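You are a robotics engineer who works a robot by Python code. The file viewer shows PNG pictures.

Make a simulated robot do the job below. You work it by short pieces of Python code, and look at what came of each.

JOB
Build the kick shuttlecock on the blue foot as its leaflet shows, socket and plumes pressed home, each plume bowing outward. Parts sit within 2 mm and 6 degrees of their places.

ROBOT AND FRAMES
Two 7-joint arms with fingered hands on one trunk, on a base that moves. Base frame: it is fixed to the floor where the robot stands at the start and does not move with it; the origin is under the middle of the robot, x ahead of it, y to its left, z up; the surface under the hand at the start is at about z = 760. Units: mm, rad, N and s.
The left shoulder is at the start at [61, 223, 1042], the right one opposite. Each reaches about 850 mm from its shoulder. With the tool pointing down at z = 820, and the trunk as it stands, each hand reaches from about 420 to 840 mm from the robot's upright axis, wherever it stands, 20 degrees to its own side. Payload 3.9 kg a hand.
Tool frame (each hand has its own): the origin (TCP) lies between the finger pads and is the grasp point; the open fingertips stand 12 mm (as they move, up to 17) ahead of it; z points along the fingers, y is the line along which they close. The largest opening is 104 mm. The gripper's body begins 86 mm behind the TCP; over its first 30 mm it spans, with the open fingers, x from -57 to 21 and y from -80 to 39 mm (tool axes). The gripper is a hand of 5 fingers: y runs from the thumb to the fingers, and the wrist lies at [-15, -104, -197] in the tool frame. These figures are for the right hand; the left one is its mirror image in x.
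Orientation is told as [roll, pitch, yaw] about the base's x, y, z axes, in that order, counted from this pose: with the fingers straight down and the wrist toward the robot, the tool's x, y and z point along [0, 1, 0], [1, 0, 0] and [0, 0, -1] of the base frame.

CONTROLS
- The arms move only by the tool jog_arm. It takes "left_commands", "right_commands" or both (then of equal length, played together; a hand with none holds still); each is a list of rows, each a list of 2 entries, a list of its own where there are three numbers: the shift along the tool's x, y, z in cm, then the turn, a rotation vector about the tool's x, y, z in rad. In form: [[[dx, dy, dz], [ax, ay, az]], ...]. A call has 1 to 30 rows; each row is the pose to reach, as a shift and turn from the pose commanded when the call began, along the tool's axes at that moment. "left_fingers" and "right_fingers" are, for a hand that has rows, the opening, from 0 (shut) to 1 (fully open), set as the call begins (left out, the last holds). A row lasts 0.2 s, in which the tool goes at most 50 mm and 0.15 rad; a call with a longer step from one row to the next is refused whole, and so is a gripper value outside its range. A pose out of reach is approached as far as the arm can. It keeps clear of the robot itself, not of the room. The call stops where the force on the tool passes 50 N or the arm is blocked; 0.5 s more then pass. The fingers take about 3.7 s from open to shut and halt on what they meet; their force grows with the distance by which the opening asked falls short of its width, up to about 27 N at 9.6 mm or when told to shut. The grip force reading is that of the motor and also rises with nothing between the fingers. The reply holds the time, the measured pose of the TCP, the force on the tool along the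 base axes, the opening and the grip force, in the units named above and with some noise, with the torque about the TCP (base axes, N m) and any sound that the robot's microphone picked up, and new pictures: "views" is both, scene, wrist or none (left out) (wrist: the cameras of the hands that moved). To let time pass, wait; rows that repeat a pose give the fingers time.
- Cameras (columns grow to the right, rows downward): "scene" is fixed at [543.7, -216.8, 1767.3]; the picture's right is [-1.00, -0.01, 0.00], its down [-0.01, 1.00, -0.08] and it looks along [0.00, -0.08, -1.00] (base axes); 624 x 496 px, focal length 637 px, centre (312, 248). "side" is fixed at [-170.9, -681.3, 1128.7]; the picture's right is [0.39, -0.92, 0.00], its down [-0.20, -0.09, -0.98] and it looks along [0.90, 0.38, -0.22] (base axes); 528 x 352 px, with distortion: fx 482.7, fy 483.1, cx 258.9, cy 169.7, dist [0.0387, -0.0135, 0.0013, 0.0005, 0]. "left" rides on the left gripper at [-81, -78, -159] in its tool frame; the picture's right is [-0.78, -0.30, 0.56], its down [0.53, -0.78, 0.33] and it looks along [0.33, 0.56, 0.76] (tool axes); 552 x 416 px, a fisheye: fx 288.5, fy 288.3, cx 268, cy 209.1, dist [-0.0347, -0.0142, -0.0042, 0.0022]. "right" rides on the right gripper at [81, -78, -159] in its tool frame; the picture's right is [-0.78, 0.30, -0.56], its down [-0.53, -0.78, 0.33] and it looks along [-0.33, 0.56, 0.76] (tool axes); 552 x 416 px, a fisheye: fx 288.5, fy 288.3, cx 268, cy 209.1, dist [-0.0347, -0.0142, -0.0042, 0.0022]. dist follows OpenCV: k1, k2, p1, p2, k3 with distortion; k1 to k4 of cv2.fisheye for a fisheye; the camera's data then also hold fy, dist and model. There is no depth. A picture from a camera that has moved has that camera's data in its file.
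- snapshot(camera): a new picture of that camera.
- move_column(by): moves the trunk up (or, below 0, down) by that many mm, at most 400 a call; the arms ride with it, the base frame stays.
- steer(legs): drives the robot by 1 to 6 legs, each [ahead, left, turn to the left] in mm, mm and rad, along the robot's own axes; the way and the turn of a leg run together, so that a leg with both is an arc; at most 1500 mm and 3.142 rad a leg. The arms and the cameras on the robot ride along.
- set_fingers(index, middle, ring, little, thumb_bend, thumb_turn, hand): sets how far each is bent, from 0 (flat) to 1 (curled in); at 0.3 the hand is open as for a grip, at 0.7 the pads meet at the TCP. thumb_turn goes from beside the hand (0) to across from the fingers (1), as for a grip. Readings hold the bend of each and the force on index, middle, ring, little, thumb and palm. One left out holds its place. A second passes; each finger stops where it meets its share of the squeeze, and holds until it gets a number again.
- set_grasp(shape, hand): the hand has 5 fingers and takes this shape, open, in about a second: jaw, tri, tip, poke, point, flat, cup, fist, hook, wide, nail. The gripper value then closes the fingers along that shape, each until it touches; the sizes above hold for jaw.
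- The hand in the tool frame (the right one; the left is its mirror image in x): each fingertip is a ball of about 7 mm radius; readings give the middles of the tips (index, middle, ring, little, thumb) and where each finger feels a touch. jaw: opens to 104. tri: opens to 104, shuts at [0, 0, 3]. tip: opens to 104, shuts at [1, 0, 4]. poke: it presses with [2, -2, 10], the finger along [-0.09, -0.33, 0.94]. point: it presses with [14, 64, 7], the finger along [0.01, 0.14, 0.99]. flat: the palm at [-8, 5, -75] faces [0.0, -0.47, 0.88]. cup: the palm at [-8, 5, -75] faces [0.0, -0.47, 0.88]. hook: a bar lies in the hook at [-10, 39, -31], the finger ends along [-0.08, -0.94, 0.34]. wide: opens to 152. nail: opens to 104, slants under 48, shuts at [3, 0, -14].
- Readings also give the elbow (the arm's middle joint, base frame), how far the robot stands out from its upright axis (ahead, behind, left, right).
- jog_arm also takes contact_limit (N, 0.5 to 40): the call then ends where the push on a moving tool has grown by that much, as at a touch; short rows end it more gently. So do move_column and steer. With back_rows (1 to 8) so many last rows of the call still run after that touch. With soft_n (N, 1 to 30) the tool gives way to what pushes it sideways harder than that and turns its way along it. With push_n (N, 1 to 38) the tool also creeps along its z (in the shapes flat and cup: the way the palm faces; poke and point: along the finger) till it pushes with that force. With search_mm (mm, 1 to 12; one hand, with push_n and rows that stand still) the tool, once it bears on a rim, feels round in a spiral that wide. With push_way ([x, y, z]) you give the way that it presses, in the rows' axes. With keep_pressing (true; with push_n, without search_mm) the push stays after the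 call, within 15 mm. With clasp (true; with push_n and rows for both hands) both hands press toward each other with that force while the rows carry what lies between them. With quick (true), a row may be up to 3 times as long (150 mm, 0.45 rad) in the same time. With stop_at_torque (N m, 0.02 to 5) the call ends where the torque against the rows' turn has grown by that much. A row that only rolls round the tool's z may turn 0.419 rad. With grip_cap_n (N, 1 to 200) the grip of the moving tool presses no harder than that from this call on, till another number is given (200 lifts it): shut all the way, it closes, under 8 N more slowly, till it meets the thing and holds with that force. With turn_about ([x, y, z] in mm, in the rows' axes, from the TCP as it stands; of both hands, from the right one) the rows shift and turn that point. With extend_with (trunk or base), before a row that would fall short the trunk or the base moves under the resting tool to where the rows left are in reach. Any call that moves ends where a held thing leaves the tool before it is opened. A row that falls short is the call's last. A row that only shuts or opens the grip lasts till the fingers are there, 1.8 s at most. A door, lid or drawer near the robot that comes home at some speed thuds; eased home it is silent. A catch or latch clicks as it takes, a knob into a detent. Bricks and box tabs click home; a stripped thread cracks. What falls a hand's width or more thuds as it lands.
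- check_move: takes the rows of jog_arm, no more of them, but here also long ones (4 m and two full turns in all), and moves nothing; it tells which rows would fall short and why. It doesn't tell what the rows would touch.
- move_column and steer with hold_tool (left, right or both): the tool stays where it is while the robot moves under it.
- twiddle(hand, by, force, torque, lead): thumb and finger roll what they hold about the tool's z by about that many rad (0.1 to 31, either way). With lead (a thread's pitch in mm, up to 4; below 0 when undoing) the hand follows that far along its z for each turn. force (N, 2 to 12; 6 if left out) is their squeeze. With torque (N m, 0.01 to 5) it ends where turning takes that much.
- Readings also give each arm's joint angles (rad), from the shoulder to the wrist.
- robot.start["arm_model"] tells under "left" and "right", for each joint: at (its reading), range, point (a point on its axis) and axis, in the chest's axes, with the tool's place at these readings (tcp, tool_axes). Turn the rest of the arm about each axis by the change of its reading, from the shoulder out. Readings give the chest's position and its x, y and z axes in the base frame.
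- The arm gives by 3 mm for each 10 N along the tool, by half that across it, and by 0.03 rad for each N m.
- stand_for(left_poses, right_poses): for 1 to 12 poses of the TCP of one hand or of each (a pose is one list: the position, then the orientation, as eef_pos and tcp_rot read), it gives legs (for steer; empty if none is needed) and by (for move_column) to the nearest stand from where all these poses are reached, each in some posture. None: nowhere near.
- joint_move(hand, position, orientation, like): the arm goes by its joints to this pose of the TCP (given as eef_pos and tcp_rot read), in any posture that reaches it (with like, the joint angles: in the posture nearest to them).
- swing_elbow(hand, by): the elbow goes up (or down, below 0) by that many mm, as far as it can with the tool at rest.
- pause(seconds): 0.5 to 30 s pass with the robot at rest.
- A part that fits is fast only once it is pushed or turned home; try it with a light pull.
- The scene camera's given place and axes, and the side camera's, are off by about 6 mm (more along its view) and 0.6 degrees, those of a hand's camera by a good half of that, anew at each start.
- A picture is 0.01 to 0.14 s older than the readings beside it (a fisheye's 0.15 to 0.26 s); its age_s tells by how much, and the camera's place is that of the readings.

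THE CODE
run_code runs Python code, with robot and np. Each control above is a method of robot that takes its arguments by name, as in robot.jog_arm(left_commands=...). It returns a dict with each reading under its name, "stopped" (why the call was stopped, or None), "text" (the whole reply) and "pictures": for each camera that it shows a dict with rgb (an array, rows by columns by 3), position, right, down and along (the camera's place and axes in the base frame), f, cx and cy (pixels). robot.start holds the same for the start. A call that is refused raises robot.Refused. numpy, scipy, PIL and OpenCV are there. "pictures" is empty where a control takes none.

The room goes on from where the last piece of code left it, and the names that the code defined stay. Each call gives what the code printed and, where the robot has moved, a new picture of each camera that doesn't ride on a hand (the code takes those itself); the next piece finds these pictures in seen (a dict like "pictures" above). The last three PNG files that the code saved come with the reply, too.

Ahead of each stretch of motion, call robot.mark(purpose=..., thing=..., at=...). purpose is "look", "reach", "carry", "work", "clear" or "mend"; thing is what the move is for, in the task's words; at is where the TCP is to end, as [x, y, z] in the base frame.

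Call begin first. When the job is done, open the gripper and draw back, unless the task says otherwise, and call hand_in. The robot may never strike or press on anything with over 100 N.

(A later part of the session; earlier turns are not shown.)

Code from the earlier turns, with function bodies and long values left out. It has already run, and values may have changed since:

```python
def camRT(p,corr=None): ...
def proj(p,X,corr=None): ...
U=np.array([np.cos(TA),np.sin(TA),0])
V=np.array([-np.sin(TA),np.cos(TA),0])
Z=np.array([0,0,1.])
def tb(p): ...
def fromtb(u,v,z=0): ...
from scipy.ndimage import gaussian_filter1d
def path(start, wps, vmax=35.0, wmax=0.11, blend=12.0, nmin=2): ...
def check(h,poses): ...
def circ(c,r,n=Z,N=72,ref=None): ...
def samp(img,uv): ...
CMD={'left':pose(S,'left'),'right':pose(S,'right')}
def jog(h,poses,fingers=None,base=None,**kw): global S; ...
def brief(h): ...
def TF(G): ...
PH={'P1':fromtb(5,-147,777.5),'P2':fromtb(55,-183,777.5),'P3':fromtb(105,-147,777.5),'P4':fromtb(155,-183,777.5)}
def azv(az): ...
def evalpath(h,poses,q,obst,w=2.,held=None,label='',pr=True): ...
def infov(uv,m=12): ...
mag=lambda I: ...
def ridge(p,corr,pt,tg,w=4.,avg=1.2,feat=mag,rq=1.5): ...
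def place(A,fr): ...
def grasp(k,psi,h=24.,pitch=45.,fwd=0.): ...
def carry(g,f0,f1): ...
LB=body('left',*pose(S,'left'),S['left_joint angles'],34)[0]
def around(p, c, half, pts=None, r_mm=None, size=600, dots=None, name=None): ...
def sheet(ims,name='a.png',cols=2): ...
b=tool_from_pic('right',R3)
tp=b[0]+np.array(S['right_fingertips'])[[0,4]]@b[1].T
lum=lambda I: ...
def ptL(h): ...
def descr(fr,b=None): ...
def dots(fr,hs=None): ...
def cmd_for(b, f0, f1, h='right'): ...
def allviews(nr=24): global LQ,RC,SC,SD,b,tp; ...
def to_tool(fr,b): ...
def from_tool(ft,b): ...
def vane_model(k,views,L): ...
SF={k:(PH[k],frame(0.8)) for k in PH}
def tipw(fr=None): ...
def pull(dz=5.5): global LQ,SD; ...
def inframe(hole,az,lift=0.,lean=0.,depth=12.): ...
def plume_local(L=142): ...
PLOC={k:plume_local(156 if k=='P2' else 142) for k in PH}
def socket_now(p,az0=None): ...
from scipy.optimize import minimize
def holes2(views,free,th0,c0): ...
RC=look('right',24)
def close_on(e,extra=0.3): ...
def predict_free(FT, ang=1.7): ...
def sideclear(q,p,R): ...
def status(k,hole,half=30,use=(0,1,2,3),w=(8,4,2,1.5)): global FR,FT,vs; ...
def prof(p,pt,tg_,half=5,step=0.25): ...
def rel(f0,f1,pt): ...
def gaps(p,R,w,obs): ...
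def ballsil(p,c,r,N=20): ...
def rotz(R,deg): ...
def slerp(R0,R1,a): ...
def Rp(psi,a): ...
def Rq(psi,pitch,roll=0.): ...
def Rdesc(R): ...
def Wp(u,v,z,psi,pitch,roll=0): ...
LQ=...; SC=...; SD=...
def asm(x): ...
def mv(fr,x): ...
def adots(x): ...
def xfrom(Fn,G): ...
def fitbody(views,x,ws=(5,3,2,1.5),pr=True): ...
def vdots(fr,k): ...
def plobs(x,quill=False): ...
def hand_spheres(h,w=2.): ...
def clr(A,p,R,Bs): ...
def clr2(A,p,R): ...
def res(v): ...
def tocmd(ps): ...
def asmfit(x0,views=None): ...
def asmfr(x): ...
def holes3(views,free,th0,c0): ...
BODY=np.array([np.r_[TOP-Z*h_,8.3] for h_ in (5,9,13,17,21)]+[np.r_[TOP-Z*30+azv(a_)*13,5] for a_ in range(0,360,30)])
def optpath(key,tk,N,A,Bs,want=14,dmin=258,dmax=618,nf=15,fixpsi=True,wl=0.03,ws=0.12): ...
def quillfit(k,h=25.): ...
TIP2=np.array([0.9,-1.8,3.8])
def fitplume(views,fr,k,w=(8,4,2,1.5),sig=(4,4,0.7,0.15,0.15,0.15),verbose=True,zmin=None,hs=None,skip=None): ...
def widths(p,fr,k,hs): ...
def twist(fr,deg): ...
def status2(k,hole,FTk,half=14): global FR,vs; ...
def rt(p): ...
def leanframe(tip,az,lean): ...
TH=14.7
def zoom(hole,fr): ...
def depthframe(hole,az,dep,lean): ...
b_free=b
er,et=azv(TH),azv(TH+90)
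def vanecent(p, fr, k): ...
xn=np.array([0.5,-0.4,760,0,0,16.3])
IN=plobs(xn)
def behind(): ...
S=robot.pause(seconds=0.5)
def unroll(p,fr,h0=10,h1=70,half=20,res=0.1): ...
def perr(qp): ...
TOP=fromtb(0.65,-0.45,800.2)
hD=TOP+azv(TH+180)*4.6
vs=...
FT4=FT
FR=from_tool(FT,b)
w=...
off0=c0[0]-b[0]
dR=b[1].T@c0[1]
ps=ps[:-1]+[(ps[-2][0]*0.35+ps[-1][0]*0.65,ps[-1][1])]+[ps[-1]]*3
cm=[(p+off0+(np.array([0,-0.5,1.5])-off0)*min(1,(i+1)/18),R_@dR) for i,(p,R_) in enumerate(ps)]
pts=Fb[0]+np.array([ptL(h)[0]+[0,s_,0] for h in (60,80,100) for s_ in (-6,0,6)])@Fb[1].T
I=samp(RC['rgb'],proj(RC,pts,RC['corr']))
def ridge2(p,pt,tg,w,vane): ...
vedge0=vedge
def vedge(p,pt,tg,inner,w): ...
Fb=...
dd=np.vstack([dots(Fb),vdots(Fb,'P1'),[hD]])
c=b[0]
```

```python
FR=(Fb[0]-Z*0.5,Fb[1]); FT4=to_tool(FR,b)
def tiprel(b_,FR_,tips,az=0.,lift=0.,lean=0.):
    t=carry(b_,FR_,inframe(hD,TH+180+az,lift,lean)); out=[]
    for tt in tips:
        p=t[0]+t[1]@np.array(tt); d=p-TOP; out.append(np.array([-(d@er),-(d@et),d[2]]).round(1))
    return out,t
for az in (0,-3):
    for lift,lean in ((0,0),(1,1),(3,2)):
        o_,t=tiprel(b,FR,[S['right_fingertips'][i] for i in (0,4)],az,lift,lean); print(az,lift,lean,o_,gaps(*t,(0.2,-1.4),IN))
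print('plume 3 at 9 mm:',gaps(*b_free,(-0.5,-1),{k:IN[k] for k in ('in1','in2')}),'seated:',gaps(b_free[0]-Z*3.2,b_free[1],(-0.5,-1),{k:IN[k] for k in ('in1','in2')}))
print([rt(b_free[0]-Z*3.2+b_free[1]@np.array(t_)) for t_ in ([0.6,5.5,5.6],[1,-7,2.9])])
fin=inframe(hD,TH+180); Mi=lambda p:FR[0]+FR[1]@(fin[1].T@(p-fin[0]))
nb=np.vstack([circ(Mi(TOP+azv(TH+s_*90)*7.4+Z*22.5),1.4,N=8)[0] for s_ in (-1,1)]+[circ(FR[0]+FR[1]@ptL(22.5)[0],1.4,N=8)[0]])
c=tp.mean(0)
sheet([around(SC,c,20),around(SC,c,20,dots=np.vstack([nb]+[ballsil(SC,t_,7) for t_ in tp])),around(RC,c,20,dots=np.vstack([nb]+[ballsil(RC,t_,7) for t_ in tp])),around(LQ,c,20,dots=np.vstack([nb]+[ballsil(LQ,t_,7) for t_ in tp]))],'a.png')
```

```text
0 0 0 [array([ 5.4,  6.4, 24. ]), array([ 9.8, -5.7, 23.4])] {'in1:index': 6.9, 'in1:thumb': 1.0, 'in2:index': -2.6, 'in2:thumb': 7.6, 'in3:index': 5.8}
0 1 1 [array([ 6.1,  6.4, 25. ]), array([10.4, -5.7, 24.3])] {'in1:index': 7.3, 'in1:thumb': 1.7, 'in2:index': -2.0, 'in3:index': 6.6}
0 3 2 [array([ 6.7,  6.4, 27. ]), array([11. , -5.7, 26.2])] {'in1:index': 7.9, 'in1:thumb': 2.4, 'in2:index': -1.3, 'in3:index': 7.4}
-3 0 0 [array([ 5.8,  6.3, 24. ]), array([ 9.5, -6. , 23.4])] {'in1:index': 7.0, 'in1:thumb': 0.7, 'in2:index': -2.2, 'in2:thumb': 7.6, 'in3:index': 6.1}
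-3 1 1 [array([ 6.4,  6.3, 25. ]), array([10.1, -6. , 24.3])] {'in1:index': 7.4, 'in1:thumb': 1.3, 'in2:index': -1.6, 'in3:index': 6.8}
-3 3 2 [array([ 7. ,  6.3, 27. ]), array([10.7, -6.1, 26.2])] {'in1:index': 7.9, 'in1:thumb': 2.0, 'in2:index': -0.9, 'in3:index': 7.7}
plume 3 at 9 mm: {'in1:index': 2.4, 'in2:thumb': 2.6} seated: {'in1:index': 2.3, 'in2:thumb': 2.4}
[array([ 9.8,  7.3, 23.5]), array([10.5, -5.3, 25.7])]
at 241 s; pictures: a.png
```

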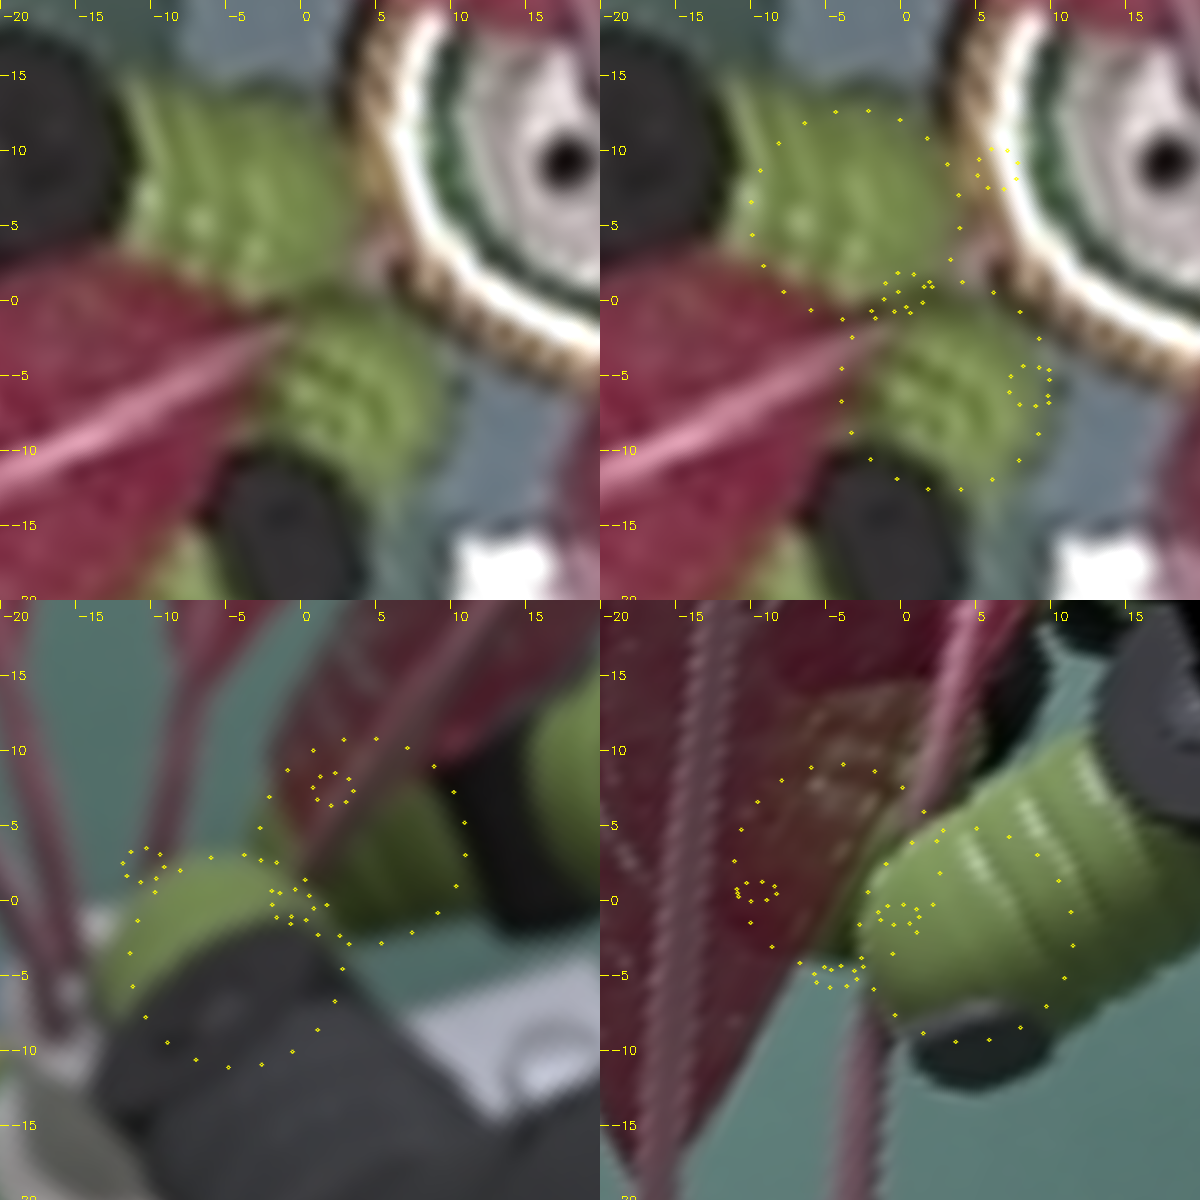

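```python
AZ4=TH+180; hS=PH['P2'].copy(); print(tb(hS))
def holefit(views,c0,r=1.8):
    off=np.vstack([[0,0,0],circ([0,0,0],r*0.5,N=6)[0]]); ring=circ([0,0,0],r*1.8,N=16)[0]
    f=lambda x:sum(samp(p['rgb'],proj(p,c0+[x[0],x[1],0]+off,p['corr'])).mean()-samp(p['rgb'],proj(p,c0+[x[0],x[1],0]+ring,p['corr'])).mean() for p in views)
    s=minimize(f,[0,0],method='Nelder-Mead',options=dict(initial_simplex=[[0,0],[.5,0],[0,.5]])); return c0+[s.x[0],s.x[1],0]
for p in vs: print(p['cam'],tb(holefit([p],hS)).round(2))
held=place(PLOC['P1'],FT4); q0=np.array(S['right_joint angles'])
tS=carry(b,FR,leanframe(hS+Z*4,AZ4,3)); tS0=carry(b,FR,leanframe(hS-Z*12,AZ4,3)); print(tb(tS[0]),Rdesc(tS[1]))
w=[(b[0]-er*16-et*4+Z*2,b[1]),(fromtb(-42,-60,846),slerp(b[1],tS[1],0.3)),(fromtb(20,-165,842),tS[1]),(tS[0]+Z*12,tS[1]),tS]
ps=path(b,w,22,0.1,14); obs={**IN,'left':LB,'body':BODY}
q=evalpath('right',ps[1:],q0,obs,w=2,held=held); print(q.round(2))
g=carry(grasp('P1',180,22.5,40),SF['P1'],leanframe(hS-Z*12+azv(TH)*0.5,AZ4,4.9)); print(tb(g[0]),Rdesc(g[1]))
q=evalpath('right',[tS0]+path(tS0,[g],5,0.05,0),q,obs,w=15); print(q.round(2))
check('right',ps+[tS0,g])
```

```text
[  55.  -183.   777.5]
right [  54.78 -182.54  777.5 ]
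left [  54.91 -183.3   777.5 ]
scene [  54.95 -183.12  777.5 ]
side [  55.08 -182.43  777.5 ]
[  47.933 -187.231  818.039] [27.9 40.3 -4.4]
 12 ik True margin 0.01 j 3 elbow [ -93. -380. 1129.] {'stand': (30.2, 'thumb', 11), 'in1': (31.2, 'thumb', 0), 'in2': (24.6, 'index', 0), 'in3': (37.1, 'held', 0), 'body': (27.5, 'held', 0)}
[ 2.16  0.69 -2.55  2.34  0.5  -1.66 -2.75]
[  47.333 -186.082  801.928] [13.9 39.9  0. ]
 9 ik True margin 0.02 j 3 elbow [ -78. -361. 1097.] {'table': (26.9, 'little', 8), 'stand': (12.8, 'little', 8)}
[ 2.01  0.65 -2.36  2.24  0.7  -1.8  -2.62]
every row is in reach
at 241 s; pictures: scene, side
```

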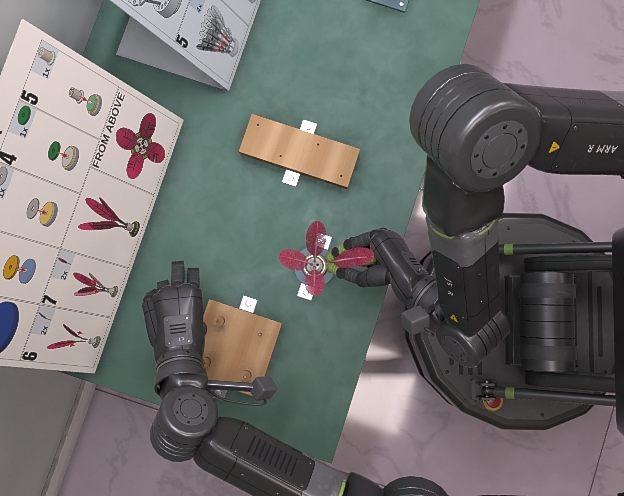

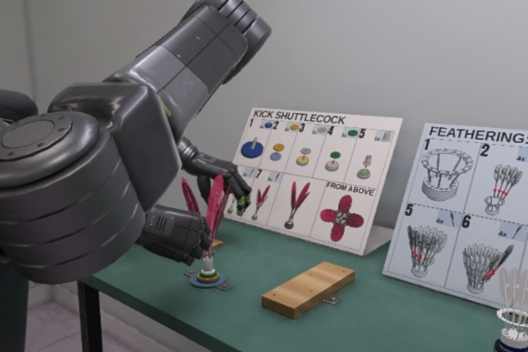

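```python
AZS=188.; tS=carry(b,FR,leanframe(hS+Z*3.5,AZS,3)); tS0=carry(b,FR,leanframe(hS-Z*12,AZS,3))
robot.mark(purpose='mend',thing='fourth plume (rolled in the pinch: stand it up to grip it anew)',at=[float(x) for x in tS0[0].round()])
w=[(b[0]-er*16-et*4+Z*2,b[1]),(fromtb(-42,-60,846),slerp(b[1],tS[1],0.3)),(fromtb(20,-165,842),tS[1]),(tS[0]+Z*12,tS[1]),tS]
ps=path(b,w,20,0.1,14); ps=[(b[0]-er*6,b[1])]+ps[:-1]+[(ps[-2][0]*0.3+ps[-1][0]*0.7,ps[-1][1])]+[ps[-1]]*4
q=evalpath('right',ps,q0,obs,w=2,held=held); print(q.round(2))
c0=CMD['right']; off=c0[0]-b[0]; dR=b[1].T@c0[1]; print(off)
if check('right',tocmd(ps)):
    jog('right',tocmd(ps)); brief('right'); behind()
    vs=allviews(); FR=fitplume(vs,from_tool(FT4,b),'P1',w=(14,10,6,4,2,1.5),zmin=779,sig=(3,3,0.3,.1,.1,.2)); descr(FR,b)
    dd=np.vstack([dots(FR),vdots(FR,'P1'),[hS]]); c=b[0]
    sheet([around(SC,c+Z*30-U*20,55,dots=dd),around(RC,c+Z*50-U*20,55,dots=dd),around(LQ,hS+Z*10,25,dots=dd),around(SD,hS+Z*10,25,dots=dd)],'a.png')
```

```text
19 ik True margin 0.01 j 3 elbow [ -84. -352. 1132.] {'table': (44.9, 'little', 18), 'stand': (29.7, 'thumb', 15), 'in1': (18.2, 'thumb', 0), 'in2': (14.8, 'index', 1), 'in3': (24.7, 'held', 1), 'body': (15.3, 'held', 1)}
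[ 2.14  0.6  -2.51  2.3   0.66 -1.72 -2.65]
[-0.058  0.572  2.916]
every row is in reach
t 244.9 stop: None | pos [518.4, -472.5, 819.9] rot [0.871, -0.082, -1.506] err [ 0.  -0.8 -0.6] [ 1.  0. -1.] F [0.0, -0.3, 0.3] w 0.0 g 5.8 ff [5.3, 0.0, 0.0, 0.0, 5.2, 0.0] elbow [346.0, -579.2, 1148.0]
   q [2.19, 0.557, -2.56, 2.313, 0.693, -1.703, -2.606] tips [[1.9, 5.1, 3.8], [-8.4, -2.0, -57.2], [1.1, -7.7, 2.6]] {'left_mean force': [0.23, 0.03, -0.09], 'right_mean force': [-0.1, 0.01, 0.1], 'right_touch': [[2.2, 0.1, 2.9], None, None, None, [1.6, -3.1, 3.0]]}
behind by touch -0.2 n 3.1
pnp 81 med 0.07 [-0.417 -0.117  0.027] [-1.164 -0.091 -0.811]
tool by picture [ 517.866 -472.457  818.004] [ 0.866 -0.08  -1.505]
pnp 218 med 0.12 [-0.888  0.338  0.489] [-1.343  7.405 -1.839]
fit [('right', 0, 11, 19), ('left', 6, 2, 0), ('scene', 0, 11, 22)] med 0.09 sd [0.13 0.25 0.31 0.27 0.1  0.43]
pin tip [  54.87 -183.67  781.57] lean u,v deg [-3.5  0.5] bow az -171.2 | in tool: grip [ 2.16 -1.77  2.78] tip [-22.18  -2.93  29.97]
at 245 s; pictures: scene, side, a.png
```

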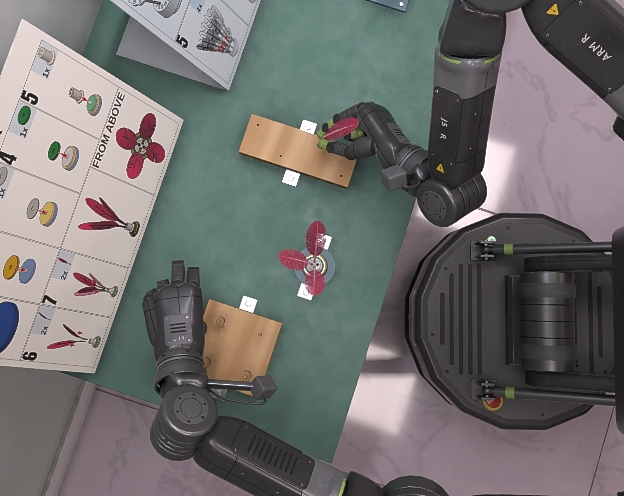

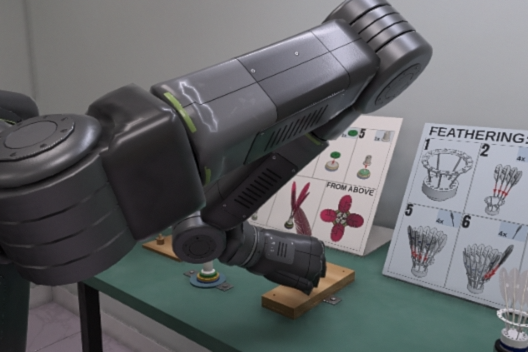

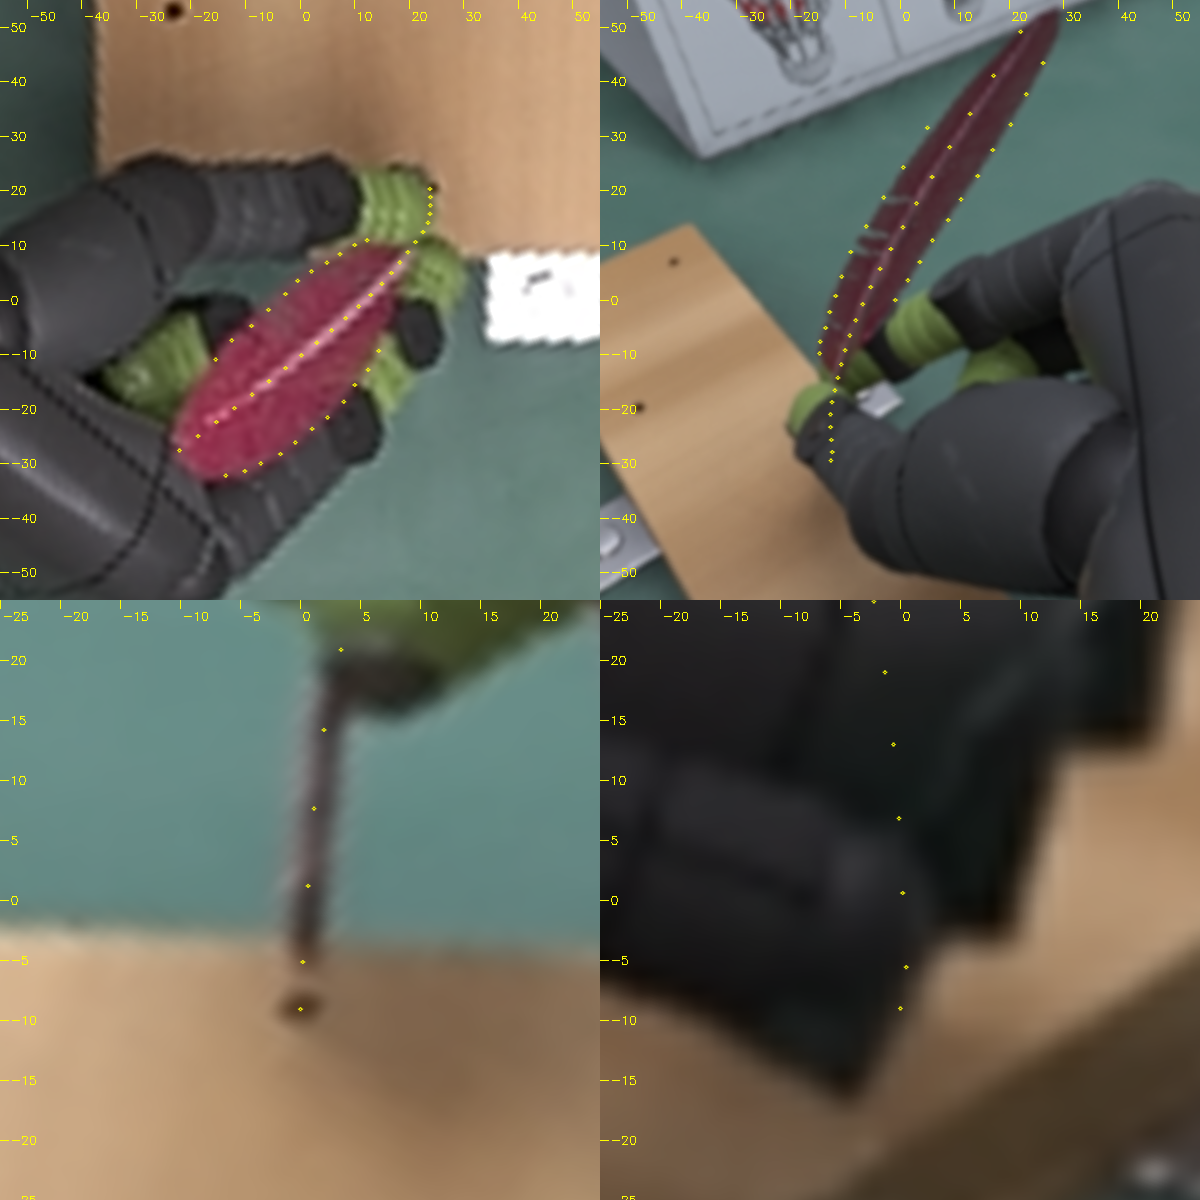

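```python
FT4=to_tool(FR,b); c0=CMD['right']
ps=[(c0[0]+V*0.45+U*(0.15+0.02*k)-Z*k,c0[1]) for k in (1.5,3.5,5.5,8,11,13.5,15.3,15.3,15.3)]
if check('right',ps):
    jog('right',ps,contact_limit=2); brief('right'); behind()
    vs=allviews(); FR=fitplume(vs[:3],from_tool(FT4,b),'P1',w=(14,10,6,4,2,1.5),zmin=779,sig=(3,3,0.5,.1,.1,.2)); descr(FR,b)
    dd=np.vstack([dots(FR),vdots(FR,'P1'),[hS]]); c=b[0]
    sheet([around(SC,c+Z*30-U*20,55,dots=dd),around(RC,c+Z*50-U*20,55,dots=dd),around(LQ,hS+Z*10,25,dots=dd),around(SD,hS+Z*10,45,dots=dd)],'a.png')
```

```text
every row is in reach
t 246.5 stop: stopped in row 5 (right hand): the force on the tool changed by as much as was asked; the commanded pose now lies on the row's line, as far along as the tool got | pos [518.6, -471.7, 814.9] rot [0.871, -0.082, -1.506] err [0. 0. 0.] [0. 0. 0.] F [-0.8, -0.7, 2.4] w 0.0 g 5.9 ff [5.7, 0.0, 0.0, 0.0, 5.6, 0.1] elbow [350.7, -575.2, 1141.0]
   q [2.173, 0.548, -2.559, 2.3, 0.688, -1.705, -2.597] tips [[1.9, 5.1, 3.8], [-8.4, -2.0, -57.2], [1.1, -7.7, 2.6]] {'right_touch': [[1.8, 0.1, 4.9], None, None, None, [2.4, -3.0, 3.2]], 'stopped in row 5 (right hand)': "the force on the tool changed by as much as was asked; the commanded pose now lies on the row's line, as far along as the tool got"}
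behind by touch -0.9 n 3.8
pnp 62 med 0.09 [ 0.75   1.174 -0.325] [-1.775  0.738 -2.881]
tool by picture [ 518.959 -470.704  813.795] [ 0.865 -0.081 -1.504]
pnp 217 med 0.13 [-0.781  0.614  0.656] [-1.853  7.367 -2.266]
fit [('right', 0, 11, 18), ('left', 7, 2, 0), ('scene', 0, 10, 21)] med 0.1 sd [0.16 0.3  0.56 0.31 0.13 0.45]
pin tip [  55.16 -181.4   777.49] lean u,v deg [-3.  -0.1] bow az -171.5 | in tool: grip [ 2.32 -1.67  2.7 ] tip [-22.1   -3.31  29.8 ]
at 246 s; pictures: scene, side, a.png
```

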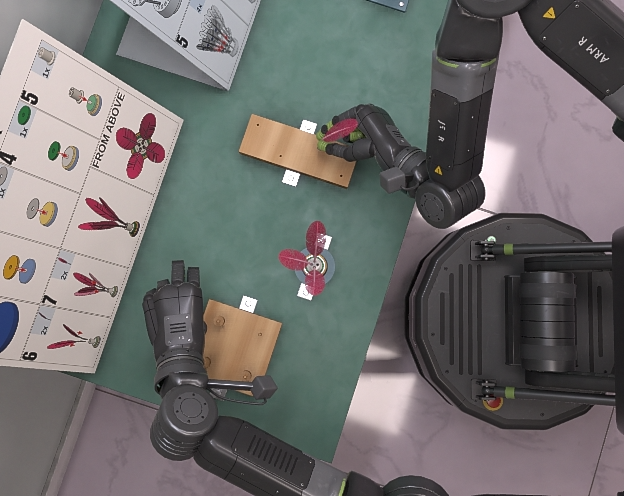

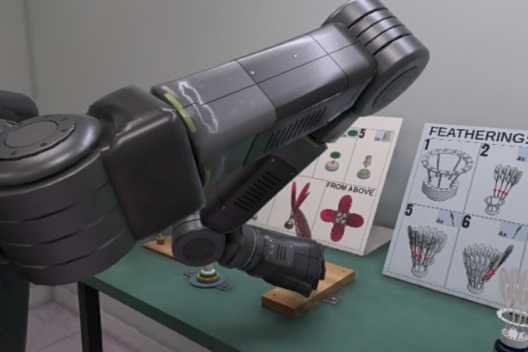

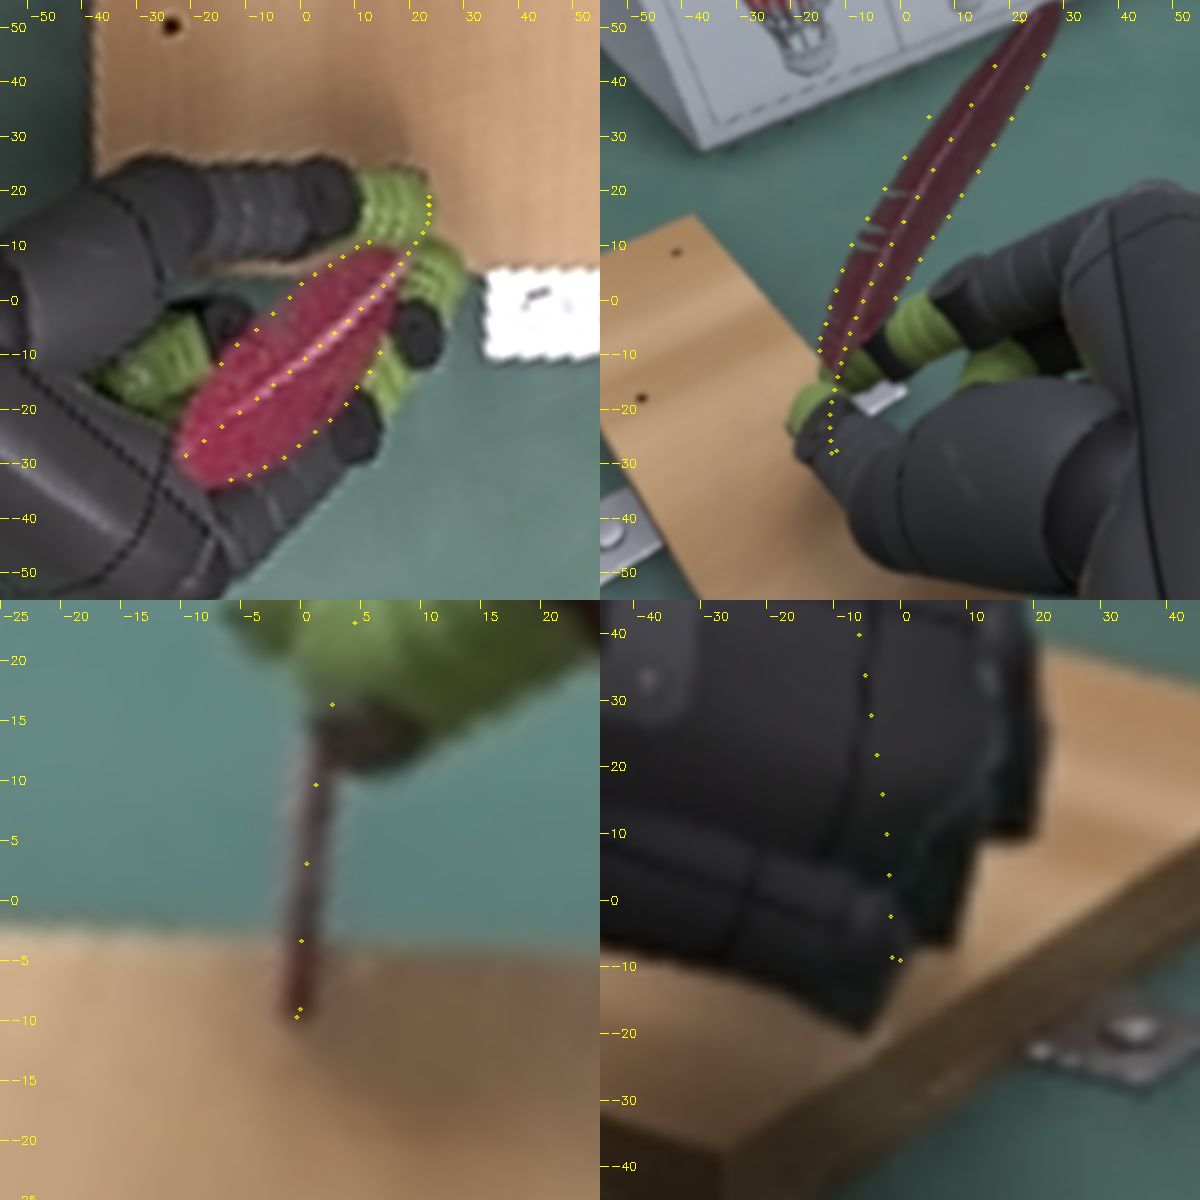

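```python
FT4=to_tool(FR,b); c0=CMD['right']
ps=[(c0[0]-V*1.7*m+Z*k,c0[1]) for m,k in ((0.1,1.2),(1,1.4),(1,0.8),(1,-1),(1,-3),(1,-5.5),(1,-8),(1,-10),(1,-11.2),(1,-11.2),(1,-11.2))]
jog('right',ps[:3]); brief('right')
jog('right',ps[3:],contact_limit=2); brief('right'); behind()
vs=allviews(); FR=fitplume(vs[:3],from_tool(FT4,b),'P1',w=(14,10,6,4,2,1.5),zmin=779,sig=(3,3,0.5,.1,.1,.2)); descr(FR,b)
dd=np.vstack([dots(FR),vdots(FR,'P1'),[hS]]); c=b[0]
sheet([around(SC,c+Z*30-U*20,55,dots=dd),around(RC,c+Z*50-U*20,55,dots=dd),around(LQ,hS+Z*10,25,dots=dd),around(SD,hS+Z*10,45,dots=dd)],'a.png')
```

```text
t 247.3 stop: None | pos [518.6, -473.6, 815.3] rot [0.869, -0.082, -1.506] err [ 0.5 -0.3 -0.4] [-0.  2. -0.] F [0.7, 0.3, -0.1] w 0.0 g 5.9 ff [5.5, 0.0, 0.0, 0.0, 5.4, 0.0] elbow [348.5, -578.5, 1142.4]
   q [2.178, 0.553, -2.564, 2.304, 0.684, -1.703, -2.599] tips [[1.9, 5.1, 3.8], [-8.4, -2.0, -57.2], [1.1, -7.7, 2.6]] {'right_touch': [[1.9, 0.5, 2.9], None, None, None, [1.5, -3.3, 3.8]]}
t 249.1 stop: None | pos [518.0, -473.7, 805.8] rot [0.871, -0.082, -1.506] err [-0.1 -0.4  2.1] [0. 0. 0.] F [-0.7, -0.2, -0.4] w 0.0 g 5.7 ff [5.5, 0.0, 0.0, 0.0, 5.6, 0.0] elbow [352.1, -577.9, 1129.4]
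   q [2.133, 0.557, -2.559, 2.286, 0.656, -1.712, -2.594] tips [[1.9, 5.1, 3.8], [-8.4, -2.0, -57.2], [1.1, -7.7, 2.6]] {'left_mean force': [0.19, -0.35, 0.27], 'right_mean force': [0.16, 0.25, 0.02], 'right_touch': [[2.1, 0.2, 3.0], None, None, None, [1.7, -3.3, 3.7]]}
behind by touch -0.4 n 3.2
pnp 79 med 0.06 [-0.435  1.158 -0.171] [-2.775  1.212  0.038]
tool by picture [ 518.631 -473.355  803.648] [ 0.865 -0.079 -1.504]
pnp 216 med 0.09 [-0.791  0.385  0.449] [-1.496  7.558 -2.14 ]
fit [('right', 0, 9, 21), ('left', 4, 2, 0), ('scene', 0, 10, 21)] med 0.1 sd [0.2  0.35 0.49 0.32 0.13 0.36]
pin tip [  55.61 -182.51  767.55] lean u,v deg [-3.5 -1.5] bow az -170.5 | in tool: grip [ 2.39 -2.32  2.51] tip [-21.52  -4.64  30.01]
at 249 s; pictures: scene, side, a.png
```

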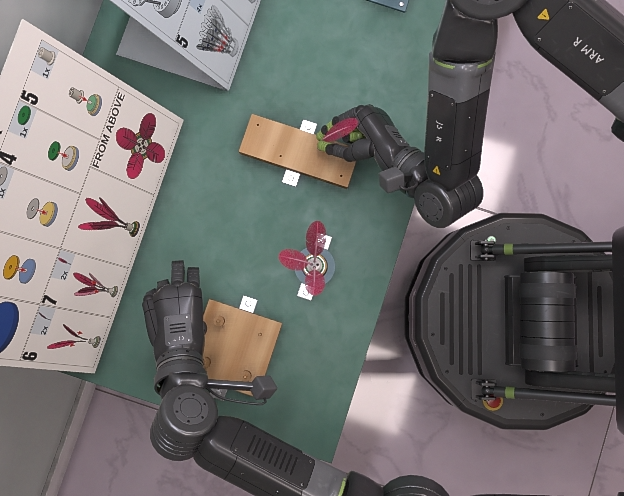

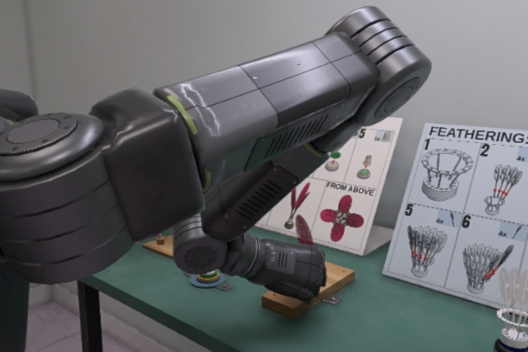

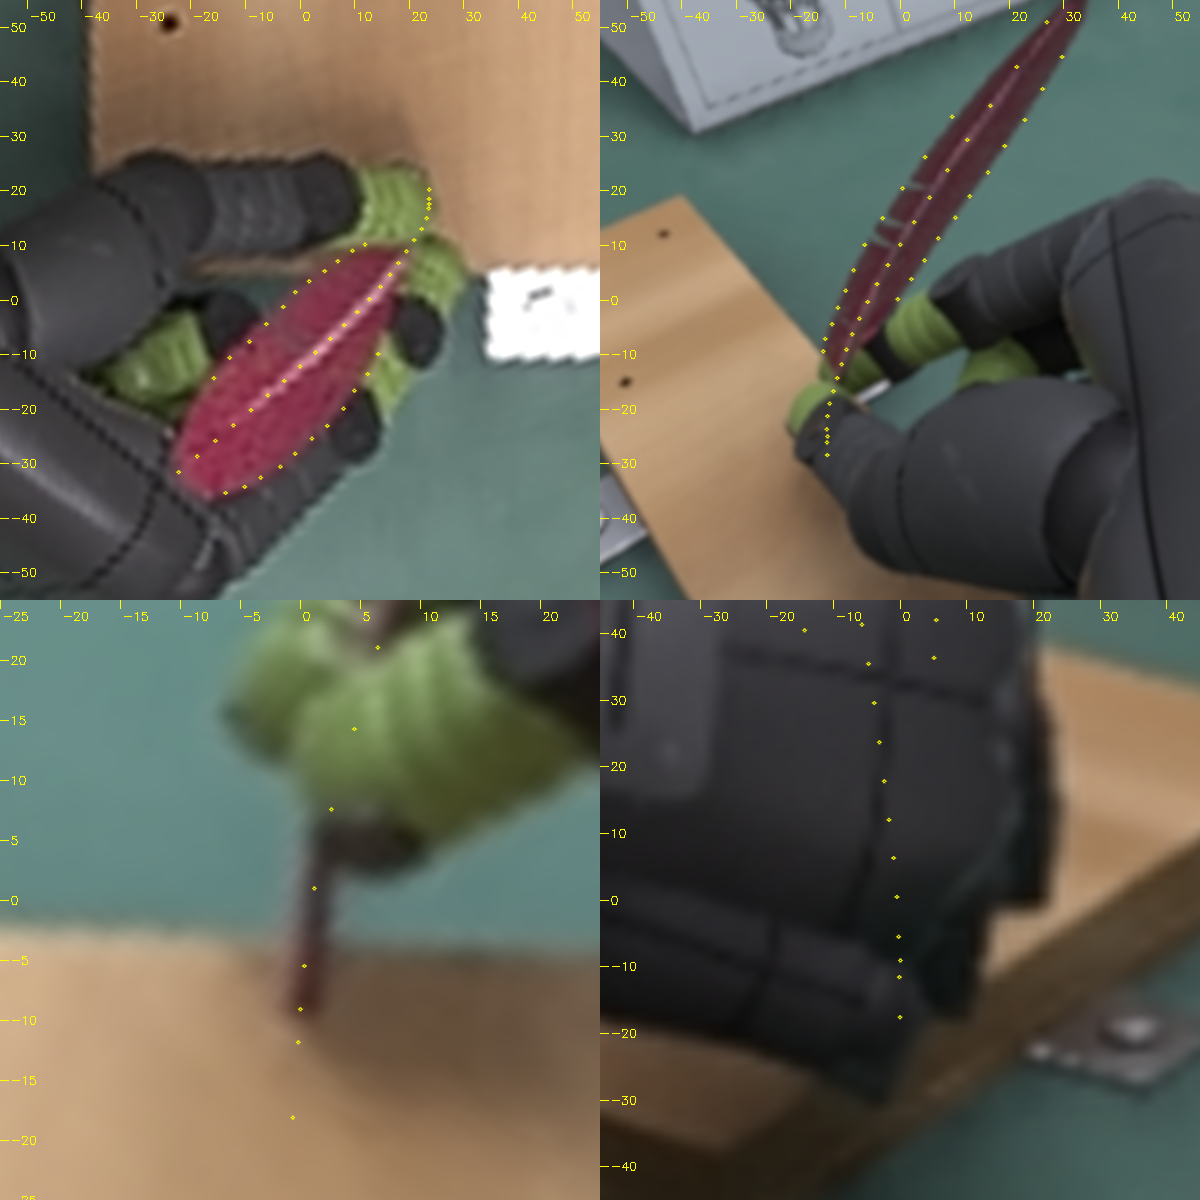

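```python
c0=CMD['right']; off=c0[0]-b[0]; dR=b[1].T@c0[1]
jog('right',[(c0[0]-Z*1.5,c0[1])]*4,fingers=0.14); brief('right')
FS=leanframe(hS-Z*12+azv(9.5)*0.55,189.5,4.9)
def aim(FS,ahead,psi=176.,h=22.5,yy=-1.0):
    g=carry(grasp('P1',psi,h,41,fwd=0),SF['P1'],FS); qp=FS[0]+FS[1]@ptL(h)[0]; qd_=FS[1]@(ptL(h+4)-ptL(h-4))[0]; qd_/=np.linalg.norm(qd_); n=np.cross(qd_,g[1][:,1])
    return (qp-g[1]@np.array([TIP2[0],yy,TIP2[2]])-n*ahead,g[1]),qp,qd_
vs=allviews(16); FS=fitplume(vs[:3],FS,'P1',w=(20,14,10,6,4,2,1.5),zmin=780,sig=(1,1,0.1,.1,.1,.3),hs=np.r_[np.arange(4,31,3),np.arange(50,101,5)]); descr(FS,b)
dd=np.vstack([dots(FS),vdots(FS,'P1'),[hS]]); c=b[0]
sheet([around(SC,c+Z*30-U*20,55,dots=dd),around(RC,c+Z*50-U*20,55,dots=dd),around(LQ,hS+Z*30,45,dots=dd),around(SD,hS+Z*10,45,dots=dd)],'a.png')
```

```text
t 250.4 stop: None | pos [518.1, -473.2, 801.9] rot [0.871, -0.082, -1.506] err [ 0.   0.1 -0.3] [0. 0. 0.] F [-0.3, -0.1, 0.8] w 12.3 g 0.1 ff [0.1, 0.0, 0.0, 0.0, 0.0, 0.1] elbow [351.5, -579.1, 1130.3]
   q [2.124, 0.553, -2.56, 2.281, 0.651, -1.714, -2.588] tips [[0.4, 14.3, 4.0], [-8.1, -4.7, -51.2], [0.5, -14.8, 3.2]] {'left_mean force': [0.36, 0.1, -0.16], 'right_mean force': [0.13, 0.03, 0.07]}
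pnp 81 med 0.08 [-0.96   0.394  0.101] [-3.25   1.461 -1.395]
tool by picture [ 518.189 -472.985  800.688] [ 0.863 -0.079 -1.504]
pnp 217 med 0.07 [-0.91   0.285  0.465] [-1.352  7.273 -1.78 ]
fit [('right', 5, 8, 18), ('left', 3, 1, 0), ('scene', 9, 9, 21)] med 0.11 sd [0.1  0.16 0.1  0.21 0.1  0.4 ]
pin tip [  55.   -182.29  765.53] lean u,v deg [-4.7 -2.3] bow az -172.5 | in tool: grip [ 2.39 -2.2   1.27] tip [-20.8   -4.59  29.37]
at 250 s; pictures: scene, side, a.png
```

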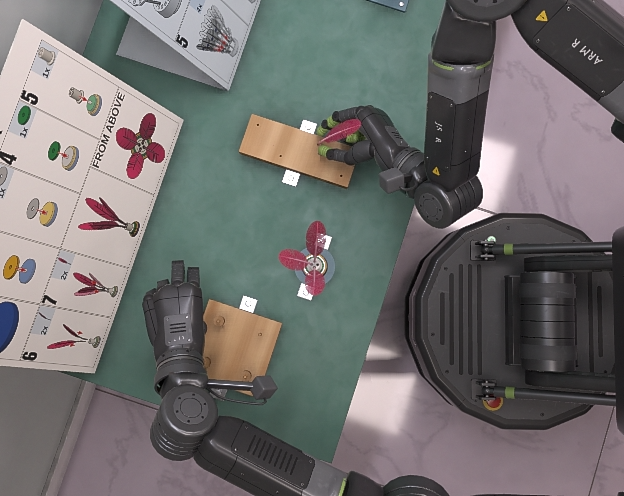

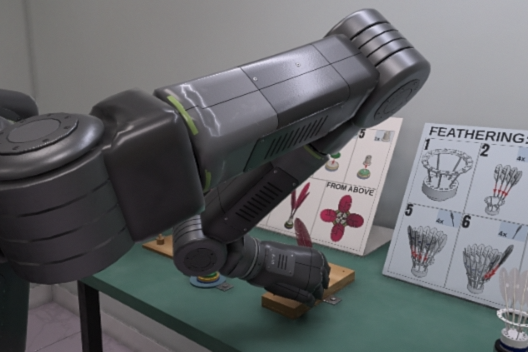

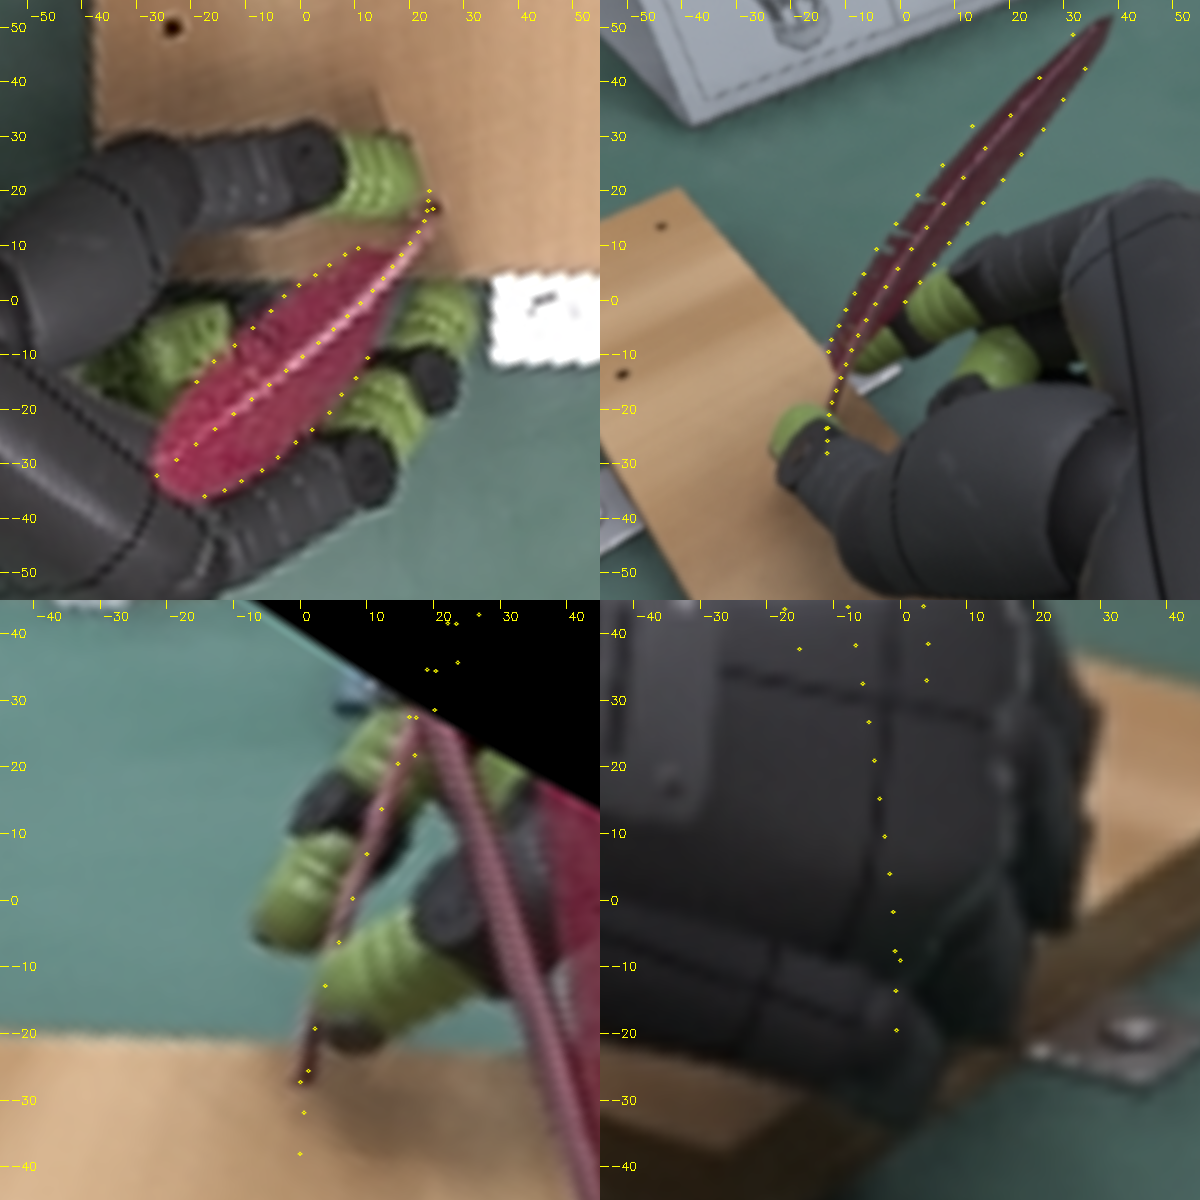

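```python
FS=(FS[0]+U*0.3,FS[1]); g,qp,qd4=aim(FS,0.2); print(tb(g[0]),Rdesc(g[1]))
robot.mark(purpose='mend',thing='fourth plume (grip it anew, square to its bow)',at=[float(x) for x in g[0].round()])
c0=CMD['right']; off=c0[0]-b[0]; dR=b[1].T@c0[1]
ps=path(b,[g],3,0.08,0); PL1=place(PLOC['P1'],FS)
evalpath('right',ps,np.array(S['right_joint angles']),{'P1':PL1,**IN,'left':LB},w=15)
if check('right',tocmd(ps)):
    jog('right',tocmd(ps+[g]*3)); brief('right')
    vs=allviews(24)
    FS=fitplume(vs[:3],FS,'P1',w=(4,2,1.5),zmin=780,sig=(0.5,0.5,0.1,.02,.02,.02),hs=np.r_[np.arange(4,31,3),np.arange(50,101,5)]); descr(FS,b)
    qp=FS[0]+FS[1]@ptL(22.5)[0]; e,n=perr(qp)
    sheet([around(p,qp,30,dots=np.vstack([dots(FS)]+[ballsil(p,t_,7) for t_ in tp])) for p in (SC,RC,LQ,SD)],'a.png')
```

```text
[  46.082 -185.228  801.701] [ 1.5 41.   3.2]
 7 ik True margin 0.03 j 3 elbow [ -72. -330. 1107.] {'table': (26.7, 'little', 6), 'stand': (11.8, 'little', 5), 'P1': (3.8, 'thumb', 0)}
every row is in reach
t 252.6 stop: None | pos [518.2, -469.9, 803.6] rot [0.863, 0.053, -1.847] err [0.8 1.2 0.4] [-0. -1.  3.] F [-0.5, -0.2, 0.2] w 13.1 g 0.1 ff [0.1, 0.1, 0.1, 0.1, 0.0, 0.0] elbow [363.5, -570.3, 1113.7]
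   q [2.051, 0.529, -2.353, 2.147, 0.979, -1.796, -2.443] tips [[0.4, 14.3, 4.0], [-8.5, -4.0, -48.9], [0.5, -14.8, 3.2]] {'left_mean force': [0.54, 0.26, 0.15], 'right_mean force': [-0.13, 0.01, -0.04]}
pnp 67 med 0.04 [ 0.461  0.139 -0.028] [-3.656  0.149  0.143]
tool by picture [ 517.348 -470.943  801.606] [ 0.861  0.055 -1.846]
pnp 215 med 0.07 [-0.856  0.25   0.487] [-1.335  7.342 -1.766]
fit [('right', 6, 11, 1), ('left', 1, 1, 0), ('scene', 7, 7, 21)] med 0.1 sd [0.09 0.19 0.1  0.42 0.08 0.92]
pin tip [  55.38 -181.73  765.63] lean u,v deg [-5.3 -3.1] bow az -172.9 | in tool: grip [ 1.8  -1.31  2.36] tip [-21.24  -1.46  30.69]
along 0.14 y 0.46 ahead -0.03 square 0.2
at 253 s; pictures: scene, side, a.png
```

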